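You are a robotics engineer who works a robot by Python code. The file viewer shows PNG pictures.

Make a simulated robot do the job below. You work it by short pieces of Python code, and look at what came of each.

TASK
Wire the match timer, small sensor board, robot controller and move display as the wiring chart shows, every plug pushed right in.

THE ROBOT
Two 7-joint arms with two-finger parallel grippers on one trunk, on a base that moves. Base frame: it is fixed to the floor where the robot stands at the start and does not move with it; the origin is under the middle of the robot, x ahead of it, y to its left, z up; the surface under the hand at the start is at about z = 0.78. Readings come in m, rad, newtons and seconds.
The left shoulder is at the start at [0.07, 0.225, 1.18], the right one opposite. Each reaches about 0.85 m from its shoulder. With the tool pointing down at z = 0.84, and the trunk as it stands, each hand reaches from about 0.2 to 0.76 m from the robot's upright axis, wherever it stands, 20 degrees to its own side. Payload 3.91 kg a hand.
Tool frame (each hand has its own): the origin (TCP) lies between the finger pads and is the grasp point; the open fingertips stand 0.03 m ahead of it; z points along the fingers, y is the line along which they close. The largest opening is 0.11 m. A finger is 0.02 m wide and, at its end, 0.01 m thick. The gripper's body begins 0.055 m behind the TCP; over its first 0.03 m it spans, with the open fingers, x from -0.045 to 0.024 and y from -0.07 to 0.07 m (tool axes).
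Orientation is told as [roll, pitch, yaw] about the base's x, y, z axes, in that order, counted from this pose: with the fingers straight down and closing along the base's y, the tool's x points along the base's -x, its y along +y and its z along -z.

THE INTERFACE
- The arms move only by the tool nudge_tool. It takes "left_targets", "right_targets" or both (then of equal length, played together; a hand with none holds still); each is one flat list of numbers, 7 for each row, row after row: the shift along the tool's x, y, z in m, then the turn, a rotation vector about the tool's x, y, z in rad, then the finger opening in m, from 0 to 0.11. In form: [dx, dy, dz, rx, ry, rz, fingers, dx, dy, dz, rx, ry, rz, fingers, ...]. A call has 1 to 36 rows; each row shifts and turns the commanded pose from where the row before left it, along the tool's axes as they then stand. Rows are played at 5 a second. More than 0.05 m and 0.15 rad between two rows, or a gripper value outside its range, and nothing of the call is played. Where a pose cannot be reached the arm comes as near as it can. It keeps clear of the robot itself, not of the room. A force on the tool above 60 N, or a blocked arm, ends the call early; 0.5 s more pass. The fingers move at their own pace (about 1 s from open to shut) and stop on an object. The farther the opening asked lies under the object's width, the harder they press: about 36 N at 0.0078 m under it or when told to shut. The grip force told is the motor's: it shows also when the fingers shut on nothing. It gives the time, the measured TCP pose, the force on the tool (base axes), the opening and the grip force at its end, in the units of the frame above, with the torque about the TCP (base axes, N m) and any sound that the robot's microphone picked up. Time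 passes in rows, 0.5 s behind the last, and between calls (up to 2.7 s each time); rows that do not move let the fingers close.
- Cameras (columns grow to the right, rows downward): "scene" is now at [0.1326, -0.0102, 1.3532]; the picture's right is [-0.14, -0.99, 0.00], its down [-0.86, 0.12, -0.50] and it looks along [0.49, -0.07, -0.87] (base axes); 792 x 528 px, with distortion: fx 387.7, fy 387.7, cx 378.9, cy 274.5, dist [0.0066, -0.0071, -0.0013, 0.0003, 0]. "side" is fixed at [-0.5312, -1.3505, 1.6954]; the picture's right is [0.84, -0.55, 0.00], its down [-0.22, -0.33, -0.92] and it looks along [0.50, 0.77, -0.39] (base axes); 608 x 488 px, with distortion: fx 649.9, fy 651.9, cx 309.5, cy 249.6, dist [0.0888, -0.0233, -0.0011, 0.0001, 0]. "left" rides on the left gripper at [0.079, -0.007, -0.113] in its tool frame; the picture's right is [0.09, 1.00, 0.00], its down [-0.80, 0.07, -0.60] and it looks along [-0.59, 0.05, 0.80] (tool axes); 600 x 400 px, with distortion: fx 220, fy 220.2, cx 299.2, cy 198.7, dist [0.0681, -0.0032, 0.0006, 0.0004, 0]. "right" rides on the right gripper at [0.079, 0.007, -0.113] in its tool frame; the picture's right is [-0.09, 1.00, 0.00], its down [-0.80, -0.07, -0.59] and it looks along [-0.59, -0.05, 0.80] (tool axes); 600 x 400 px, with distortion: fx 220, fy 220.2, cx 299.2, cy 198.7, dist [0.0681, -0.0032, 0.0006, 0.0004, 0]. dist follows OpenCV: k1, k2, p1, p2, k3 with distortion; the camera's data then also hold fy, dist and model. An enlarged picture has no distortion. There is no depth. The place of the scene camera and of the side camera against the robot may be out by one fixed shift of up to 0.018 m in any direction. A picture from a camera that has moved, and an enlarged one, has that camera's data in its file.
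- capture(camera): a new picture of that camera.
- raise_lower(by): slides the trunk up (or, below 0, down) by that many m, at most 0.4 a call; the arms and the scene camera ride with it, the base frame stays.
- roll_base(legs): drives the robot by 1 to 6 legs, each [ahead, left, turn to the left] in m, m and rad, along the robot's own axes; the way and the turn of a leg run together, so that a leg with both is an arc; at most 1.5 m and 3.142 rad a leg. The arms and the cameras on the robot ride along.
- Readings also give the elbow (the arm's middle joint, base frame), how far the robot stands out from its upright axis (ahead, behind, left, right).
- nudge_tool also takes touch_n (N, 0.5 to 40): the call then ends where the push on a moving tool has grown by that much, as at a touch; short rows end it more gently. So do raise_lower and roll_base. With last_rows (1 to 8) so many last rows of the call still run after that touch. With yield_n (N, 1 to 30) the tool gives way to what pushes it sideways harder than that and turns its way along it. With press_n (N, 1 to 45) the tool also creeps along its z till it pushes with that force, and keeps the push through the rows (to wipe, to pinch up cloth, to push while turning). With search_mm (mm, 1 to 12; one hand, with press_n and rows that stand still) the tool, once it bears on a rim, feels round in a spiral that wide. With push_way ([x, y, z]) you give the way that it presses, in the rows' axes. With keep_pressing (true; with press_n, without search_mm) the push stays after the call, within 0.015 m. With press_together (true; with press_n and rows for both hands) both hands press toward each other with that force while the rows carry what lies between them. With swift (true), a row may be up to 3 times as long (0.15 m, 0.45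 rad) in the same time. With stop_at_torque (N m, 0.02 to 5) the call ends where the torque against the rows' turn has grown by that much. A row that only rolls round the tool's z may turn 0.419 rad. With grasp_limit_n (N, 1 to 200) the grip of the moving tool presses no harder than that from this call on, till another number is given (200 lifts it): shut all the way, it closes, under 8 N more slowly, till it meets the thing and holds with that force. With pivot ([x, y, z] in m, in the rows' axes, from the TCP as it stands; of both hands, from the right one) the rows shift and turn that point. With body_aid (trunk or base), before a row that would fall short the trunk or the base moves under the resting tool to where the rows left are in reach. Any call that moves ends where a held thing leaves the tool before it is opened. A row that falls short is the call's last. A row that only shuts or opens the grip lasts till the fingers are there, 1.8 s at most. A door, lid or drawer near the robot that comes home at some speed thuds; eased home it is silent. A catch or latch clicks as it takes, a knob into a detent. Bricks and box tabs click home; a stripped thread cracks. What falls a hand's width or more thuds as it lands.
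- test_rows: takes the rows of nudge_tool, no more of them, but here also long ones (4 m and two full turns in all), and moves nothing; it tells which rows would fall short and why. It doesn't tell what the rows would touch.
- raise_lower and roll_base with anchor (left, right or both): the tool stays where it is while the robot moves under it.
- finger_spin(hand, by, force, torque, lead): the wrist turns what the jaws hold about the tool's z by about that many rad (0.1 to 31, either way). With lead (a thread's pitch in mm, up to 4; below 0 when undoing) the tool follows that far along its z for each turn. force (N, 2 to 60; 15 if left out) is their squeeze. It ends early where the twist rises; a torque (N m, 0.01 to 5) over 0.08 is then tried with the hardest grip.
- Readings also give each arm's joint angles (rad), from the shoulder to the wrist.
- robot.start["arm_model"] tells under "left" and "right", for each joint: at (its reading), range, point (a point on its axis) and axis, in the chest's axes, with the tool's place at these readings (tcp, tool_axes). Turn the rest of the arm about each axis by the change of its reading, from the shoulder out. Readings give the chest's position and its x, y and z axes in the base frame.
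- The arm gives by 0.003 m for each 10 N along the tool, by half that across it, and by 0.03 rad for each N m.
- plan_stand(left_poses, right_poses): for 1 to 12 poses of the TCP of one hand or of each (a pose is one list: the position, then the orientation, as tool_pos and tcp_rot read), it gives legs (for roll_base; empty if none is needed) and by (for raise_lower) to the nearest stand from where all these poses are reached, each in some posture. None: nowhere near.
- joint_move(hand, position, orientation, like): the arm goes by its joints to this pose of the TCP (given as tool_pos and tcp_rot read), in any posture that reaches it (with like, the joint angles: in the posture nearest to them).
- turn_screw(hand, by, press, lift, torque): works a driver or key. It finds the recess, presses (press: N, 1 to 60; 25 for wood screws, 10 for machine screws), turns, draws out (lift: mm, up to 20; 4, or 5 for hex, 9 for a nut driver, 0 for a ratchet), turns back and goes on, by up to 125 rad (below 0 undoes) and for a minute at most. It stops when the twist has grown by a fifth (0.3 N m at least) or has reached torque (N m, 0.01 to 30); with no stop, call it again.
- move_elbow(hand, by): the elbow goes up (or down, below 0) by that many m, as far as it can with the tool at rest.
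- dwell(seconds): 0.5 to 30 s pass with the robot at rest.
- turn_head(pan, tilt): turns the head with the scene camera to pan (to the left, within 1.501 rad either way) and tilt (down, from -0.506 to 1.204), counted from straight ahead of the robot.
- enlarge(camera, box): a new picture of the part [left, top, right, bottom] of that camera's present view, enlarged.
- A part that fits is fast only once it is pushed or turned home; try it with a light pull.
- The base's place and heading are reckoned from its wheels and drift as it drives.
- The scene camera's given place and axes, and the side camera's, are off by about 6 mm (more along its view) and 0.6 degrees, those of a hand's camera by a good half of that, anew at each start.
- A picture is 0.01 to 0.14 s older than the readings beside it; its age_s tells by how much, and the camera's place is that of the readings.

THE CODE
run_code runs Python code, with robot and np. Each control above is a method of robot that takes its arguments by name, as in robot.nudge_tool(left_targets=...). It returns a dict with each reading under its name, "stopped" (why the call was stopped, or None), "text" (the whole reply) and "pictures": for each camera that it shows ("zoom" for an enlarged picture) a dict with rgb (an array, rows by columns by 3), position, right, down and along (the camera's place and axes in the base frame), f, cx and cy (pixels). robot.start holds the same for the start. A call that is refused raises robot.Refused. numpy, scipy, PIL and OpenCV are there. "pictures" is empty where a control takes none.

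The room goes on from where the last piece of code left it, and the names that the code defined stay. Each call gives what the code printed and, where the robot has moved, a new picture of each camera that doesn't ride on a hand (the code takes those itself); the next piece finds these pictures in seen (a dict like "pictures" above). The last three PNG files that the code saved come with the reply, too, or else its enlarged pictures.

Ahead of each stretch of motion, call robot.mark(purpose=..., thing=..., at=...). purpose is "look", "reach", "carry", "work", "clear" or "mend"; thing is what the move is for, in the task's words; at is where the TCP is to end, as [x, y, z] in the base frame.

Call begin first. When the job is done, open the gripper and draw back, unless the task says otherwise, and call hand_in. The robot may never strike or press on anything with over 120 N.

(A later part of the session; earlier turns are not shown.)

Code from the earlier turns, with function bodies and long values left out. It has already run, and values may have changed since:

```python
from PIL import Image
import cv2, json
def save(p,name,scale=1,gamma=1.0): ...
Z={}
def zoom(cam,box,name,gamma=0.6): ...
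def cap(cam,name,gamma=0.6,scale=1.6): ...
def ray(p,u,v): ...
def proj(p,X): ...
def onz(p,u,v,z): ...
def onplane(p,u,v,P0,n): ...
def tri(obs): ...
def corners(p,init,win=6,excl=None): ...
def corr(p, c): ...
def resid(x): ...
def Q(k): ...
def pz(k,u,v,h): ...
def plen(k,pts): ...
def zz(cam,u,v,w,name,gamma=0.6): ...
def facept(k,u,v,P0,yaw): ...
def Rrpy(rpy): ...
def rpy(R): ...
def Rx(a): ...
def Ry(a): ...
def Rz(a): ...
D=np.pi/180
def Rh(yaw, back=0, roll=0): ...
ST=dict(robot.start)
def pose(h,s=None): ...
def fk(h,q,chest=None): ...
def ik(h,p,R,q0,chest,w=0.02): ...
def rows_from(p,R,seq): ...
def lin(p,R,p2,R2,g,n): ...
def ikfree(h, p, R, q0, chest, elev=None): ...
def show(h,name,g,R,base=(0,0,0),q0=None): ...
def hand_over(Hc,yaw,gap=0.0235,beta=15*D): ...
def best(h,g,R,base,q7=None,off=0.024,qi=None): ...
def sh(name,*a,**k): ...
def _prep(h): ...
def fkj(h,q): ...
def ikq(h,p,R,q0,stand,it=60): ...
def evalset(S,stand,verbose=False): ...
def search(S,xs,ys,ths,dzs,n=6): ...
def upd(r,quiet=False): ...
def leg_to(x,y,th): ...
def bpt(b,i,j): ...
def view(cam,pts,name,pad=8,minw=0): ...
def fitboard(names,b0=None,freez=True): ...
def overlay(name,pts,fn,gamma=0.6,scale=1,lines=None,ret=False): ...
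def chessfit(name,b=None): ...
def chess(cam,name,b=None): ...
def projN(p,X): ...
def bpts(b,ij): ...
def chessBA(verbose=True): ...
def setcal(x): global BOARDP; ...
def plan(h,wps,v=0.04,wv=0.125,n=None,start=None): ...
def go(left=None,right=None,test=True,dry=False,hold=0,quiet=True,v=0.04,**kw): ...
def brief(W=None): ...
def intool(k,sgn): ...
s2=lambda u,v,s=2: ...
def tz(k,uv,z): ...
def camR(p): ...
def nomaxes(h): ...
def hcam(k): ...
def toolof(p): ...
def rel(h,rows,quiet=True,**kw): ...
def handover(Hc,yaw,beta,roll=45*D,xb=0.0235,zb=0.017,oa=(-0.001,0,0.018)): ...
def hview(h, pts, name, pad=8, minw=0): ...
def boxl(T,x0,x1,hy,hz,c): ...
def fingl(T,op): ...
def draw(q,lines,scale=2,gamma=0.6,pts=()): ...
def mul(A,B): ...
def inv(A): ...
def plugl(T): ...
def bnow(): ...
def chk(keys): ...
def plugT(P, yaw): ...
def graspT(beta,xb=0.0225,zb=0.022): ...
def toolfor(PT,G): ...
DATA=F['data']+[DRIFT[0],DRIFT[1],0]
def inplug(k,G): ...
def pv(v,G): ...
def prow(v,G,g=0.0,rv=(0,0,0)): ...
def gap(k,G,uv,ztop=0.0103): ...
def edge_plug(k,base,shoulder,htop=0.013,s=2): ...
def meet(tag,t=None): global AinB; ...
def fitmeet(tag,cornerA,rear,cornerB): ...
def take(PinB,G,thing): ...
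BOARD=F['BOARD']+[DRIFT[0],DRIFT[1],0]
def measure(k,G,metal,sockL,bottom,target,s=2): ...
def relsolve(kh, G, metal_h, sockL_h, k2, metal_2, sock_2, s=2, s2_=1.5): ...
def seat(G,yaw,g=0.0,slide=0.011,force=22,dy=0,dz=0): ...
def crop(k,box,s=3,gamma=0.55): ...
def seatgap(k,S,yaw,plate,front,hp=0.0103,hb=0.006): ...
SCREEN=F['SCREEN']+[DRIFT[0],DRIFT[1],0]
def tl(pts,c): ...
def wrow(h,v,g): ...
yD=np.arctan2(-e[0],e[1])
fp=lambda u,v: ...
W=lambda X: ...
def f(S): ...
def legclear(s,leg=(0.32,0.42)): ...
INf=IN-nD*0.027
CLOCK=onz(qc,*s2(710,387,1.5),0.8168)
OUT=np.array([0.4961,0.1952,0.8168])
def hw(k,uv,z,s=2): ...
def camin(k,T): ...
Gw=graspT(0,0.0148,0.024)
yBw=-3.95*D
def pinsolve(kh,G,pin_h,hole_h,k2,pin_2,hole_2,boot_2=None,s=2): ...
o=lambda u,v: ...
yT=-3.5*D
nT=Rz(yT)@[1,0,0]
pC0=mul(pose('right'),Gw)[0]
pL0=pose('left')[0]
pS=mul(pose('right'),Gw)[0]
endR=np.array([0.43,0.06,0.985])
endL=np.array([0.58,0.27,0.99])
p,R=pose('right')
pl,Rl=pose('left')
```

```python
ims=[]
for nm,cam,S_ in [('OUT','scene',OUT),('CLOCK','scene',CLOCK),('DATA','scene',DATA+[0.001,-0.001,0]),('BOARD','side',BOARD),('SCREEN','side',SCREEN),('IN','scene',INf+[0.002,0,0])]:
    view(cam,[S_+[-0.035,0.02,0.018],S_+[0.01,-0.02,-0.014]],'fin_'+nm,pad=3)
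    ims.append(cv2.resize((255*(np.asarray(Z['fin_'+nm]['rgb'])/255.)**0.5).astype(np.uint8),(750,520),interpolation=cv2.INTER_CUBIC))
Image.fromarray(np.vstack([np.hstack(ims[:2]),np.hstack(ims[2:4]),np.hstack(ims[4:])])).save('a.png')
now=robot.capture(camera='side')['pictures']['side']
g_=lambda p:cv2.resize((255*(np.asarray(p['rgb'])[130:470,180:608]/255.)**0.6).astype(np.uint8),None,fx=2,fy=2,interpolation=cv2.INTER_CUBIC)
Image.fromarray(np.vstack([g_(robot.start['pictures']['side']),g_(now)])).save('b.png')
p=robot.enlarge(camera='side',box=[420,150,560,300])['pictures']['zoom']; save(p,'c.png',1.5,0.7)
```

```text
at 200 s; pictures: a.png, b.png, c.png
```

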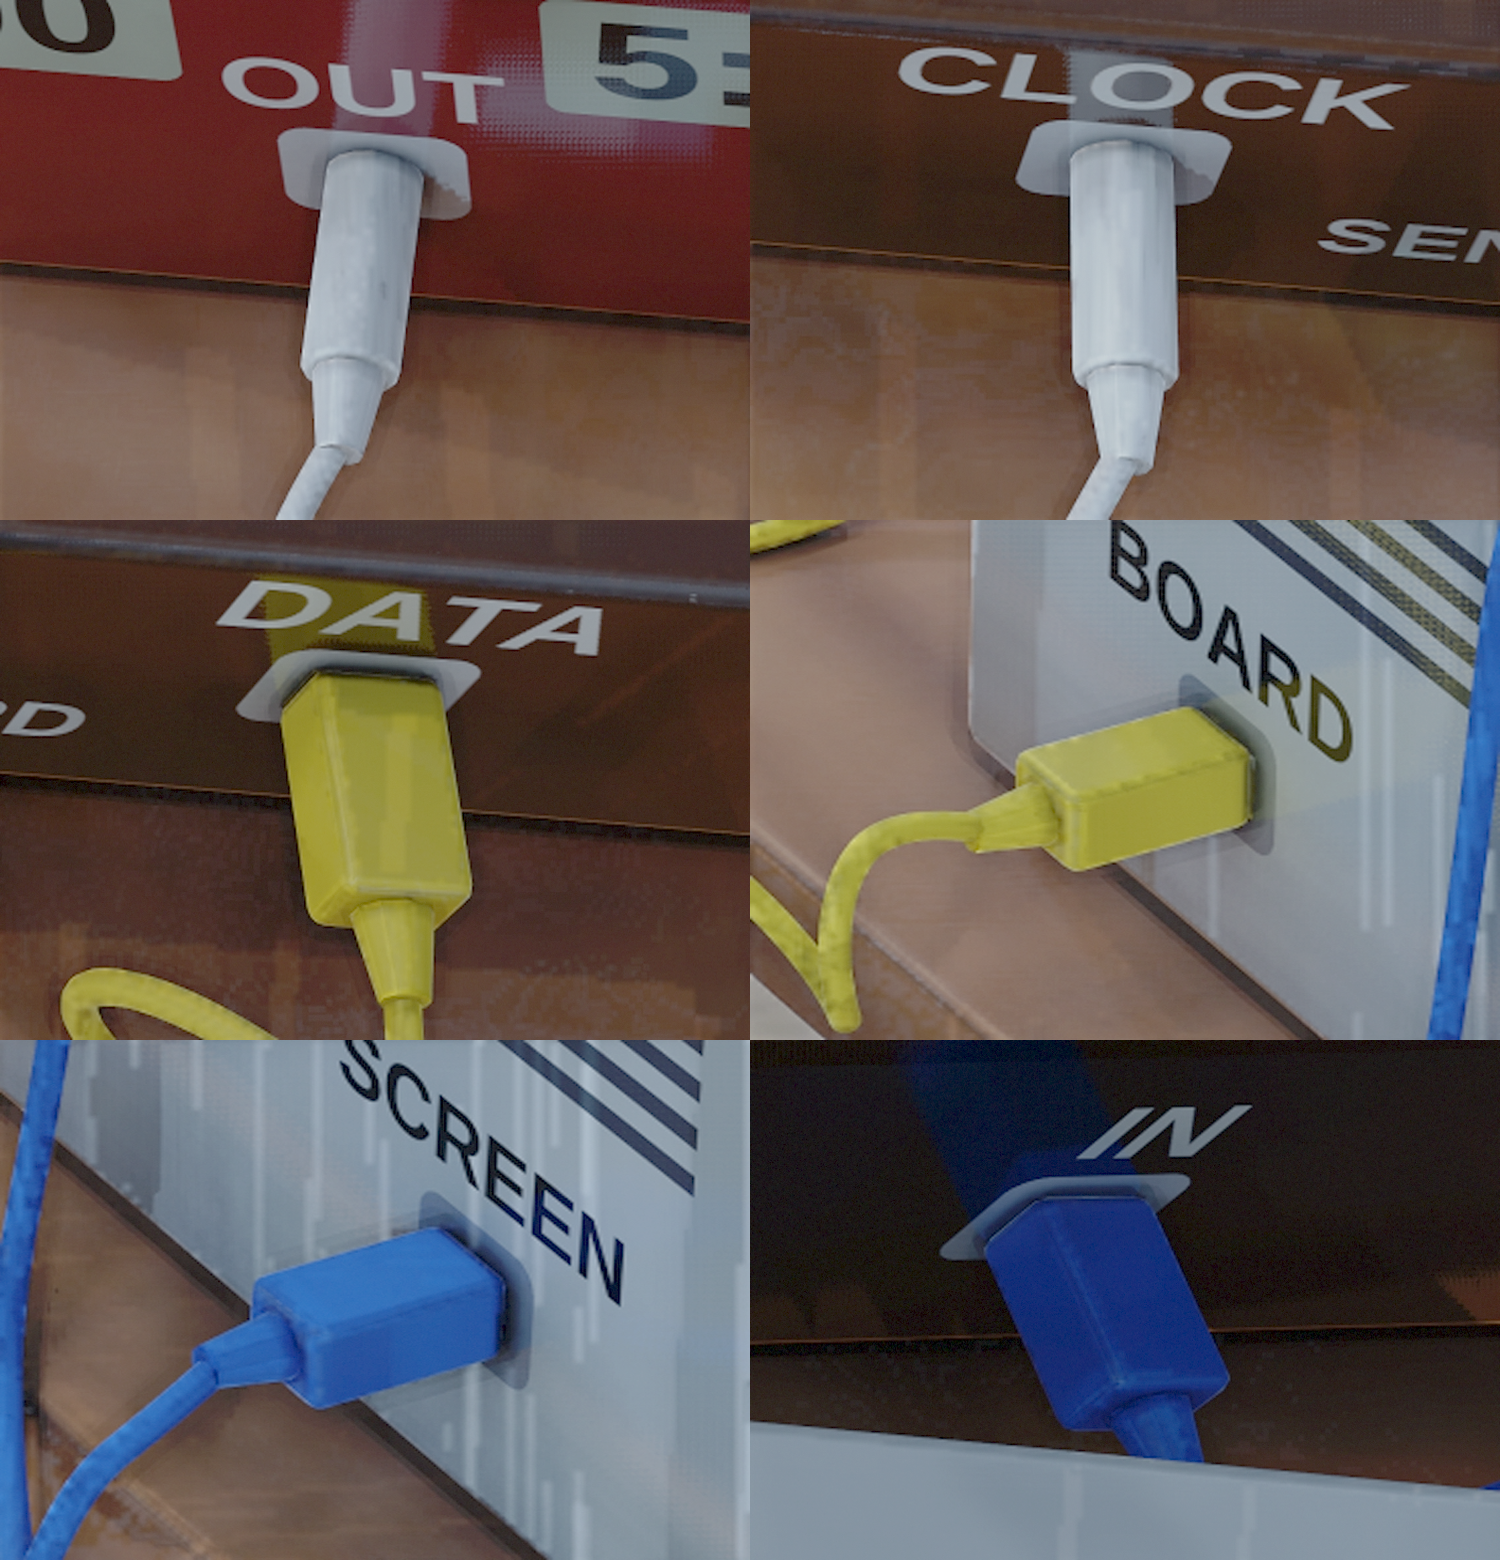

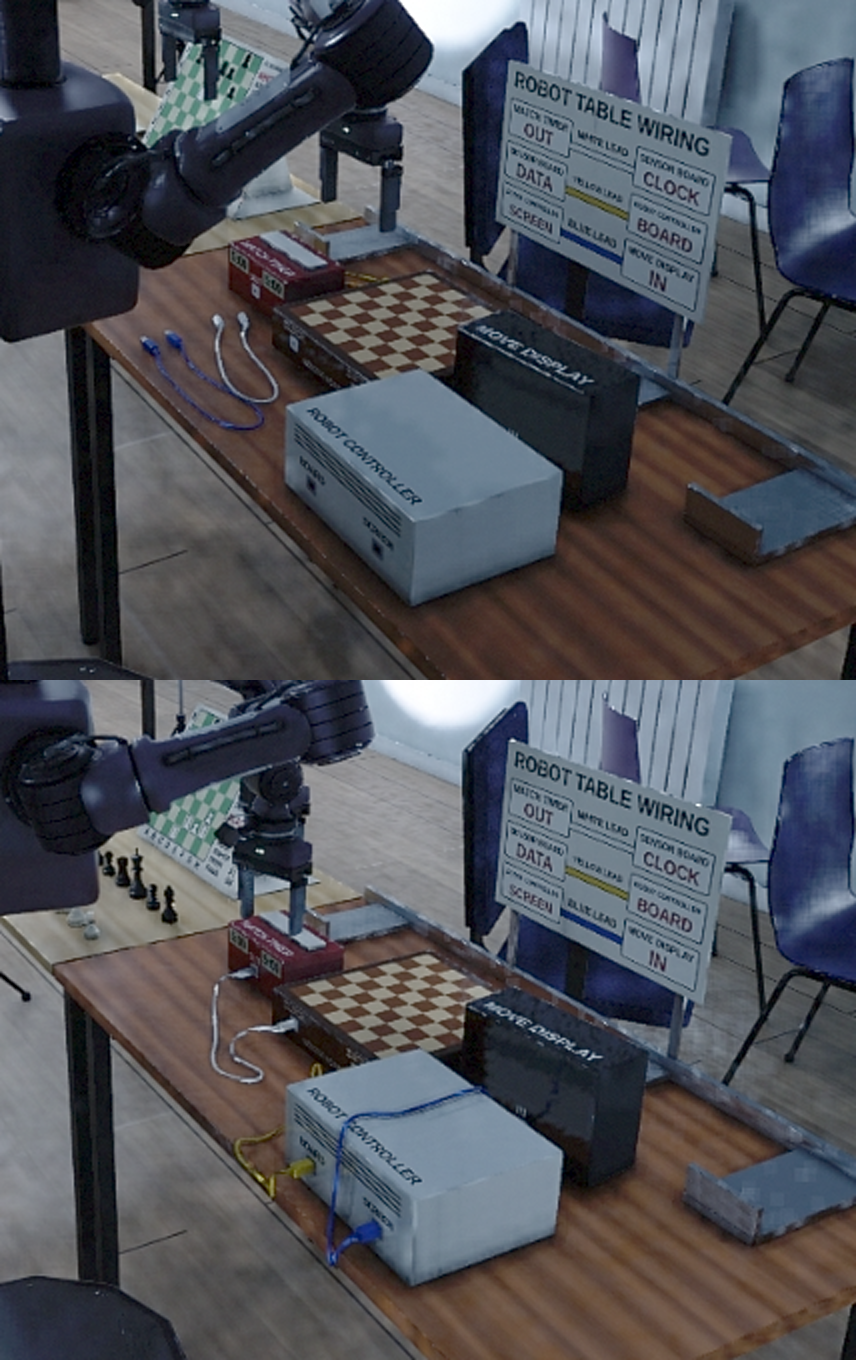

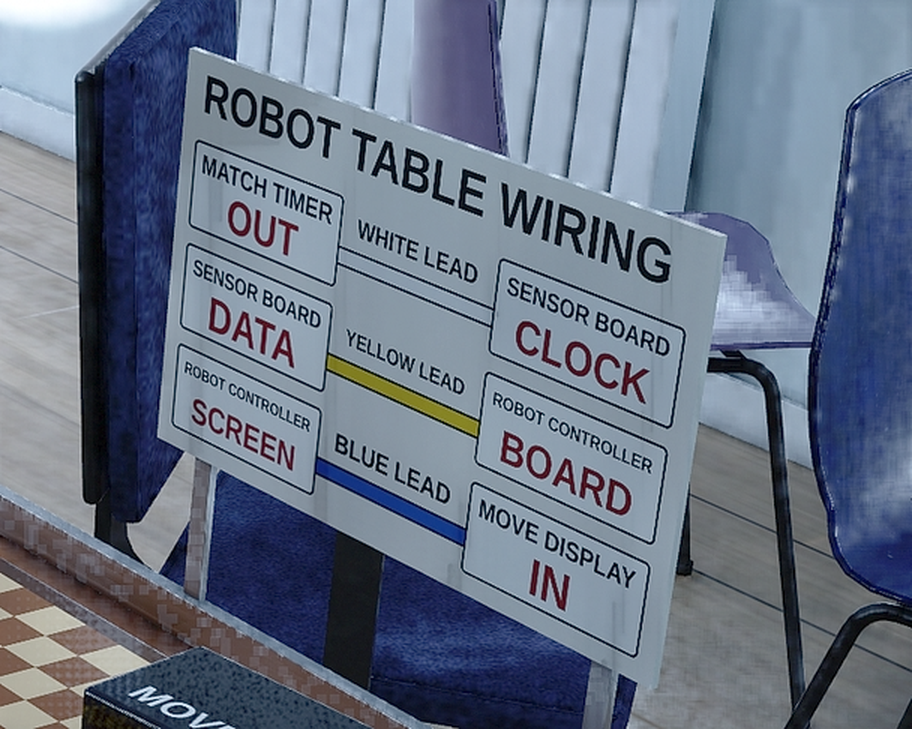

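```python
Image.fromarray(np.hstack([crop('fin_DATA',(230,100,530,230),4,0.5)])).save('a.png')
c=lambda u,v,k:((u+.5)*Z[k]['rgb'].shape[1]/750-.5,(v+.5)*Z[k]['rgb'].shape[0]/520-.5)
print('DATA',seatgap('fin_DATA',DATA,yBw,c(378,135,'fin_DATA'),c(378,155,'fin_DATA')))
print('IN',seatgap('fin_IN',INf,yD,c(355,135,'fin_IN'),c(350,157,'fin_IN')))
print('OUT',seatgap('fin_OUT',OUT,yT,c(374,133,'fin_OUT'),c(372,151,'fin_OUT')),'CLOCK',seatgap('fin_CLOCK',CLOCK,yBw,c(378,125,'fin_CLOCK'),c(373,142,'fin_CLOCK')))
brief()
```

```text
DATA 0.41504969800144514
IN 0.5968471723177364
OUT 0.09087176167687634 CLOCK 0.12075664098290484
left: p [0.5794 0.2702 0.9887] rpy [   0.    -0.2 -164.9] F [-0.6, -0.4, -0.1] T [0.02, -0.01, 0.04] open 0.0801 grip 0.0 q [ 2.    0.8  -2.11  1.78 -1.29  0.24 -0.13]
right: p [0.4306 0.0591 0.9875] rpy [ 0.2  0.1 14.7] F [0.3, 0.2, 0.0] T [0.02, -0.04, 0.01] open 0.0799 grip 0.1 q [ 1.87  0.23 -1.85  1.87 -1.28  0.22  2.69]
  t 199.7 stopped: None
at 200 s; pictures: a.png
```

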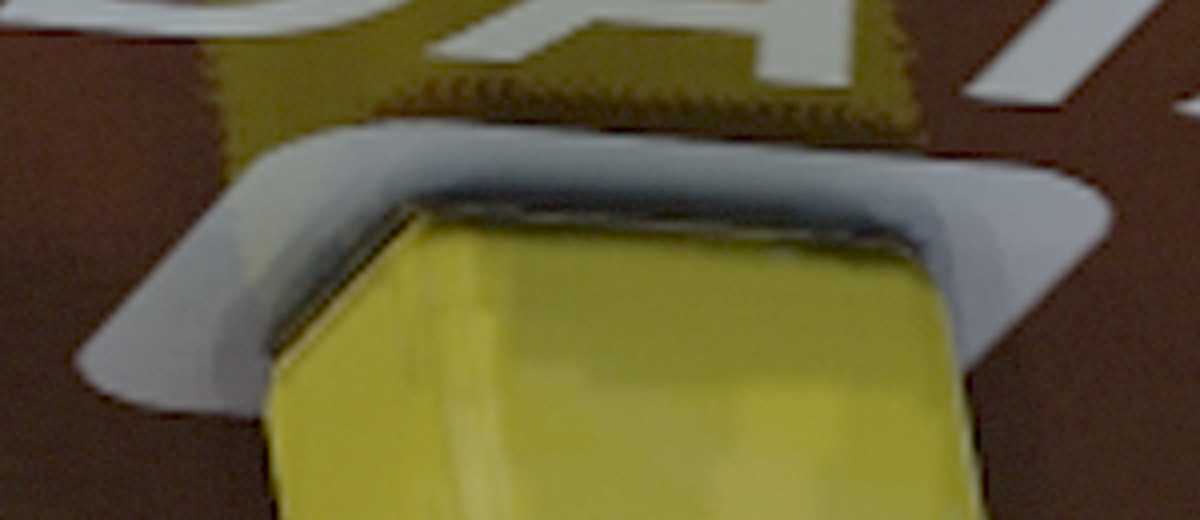

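Request:
hand_in()

```text
Handed in.
```

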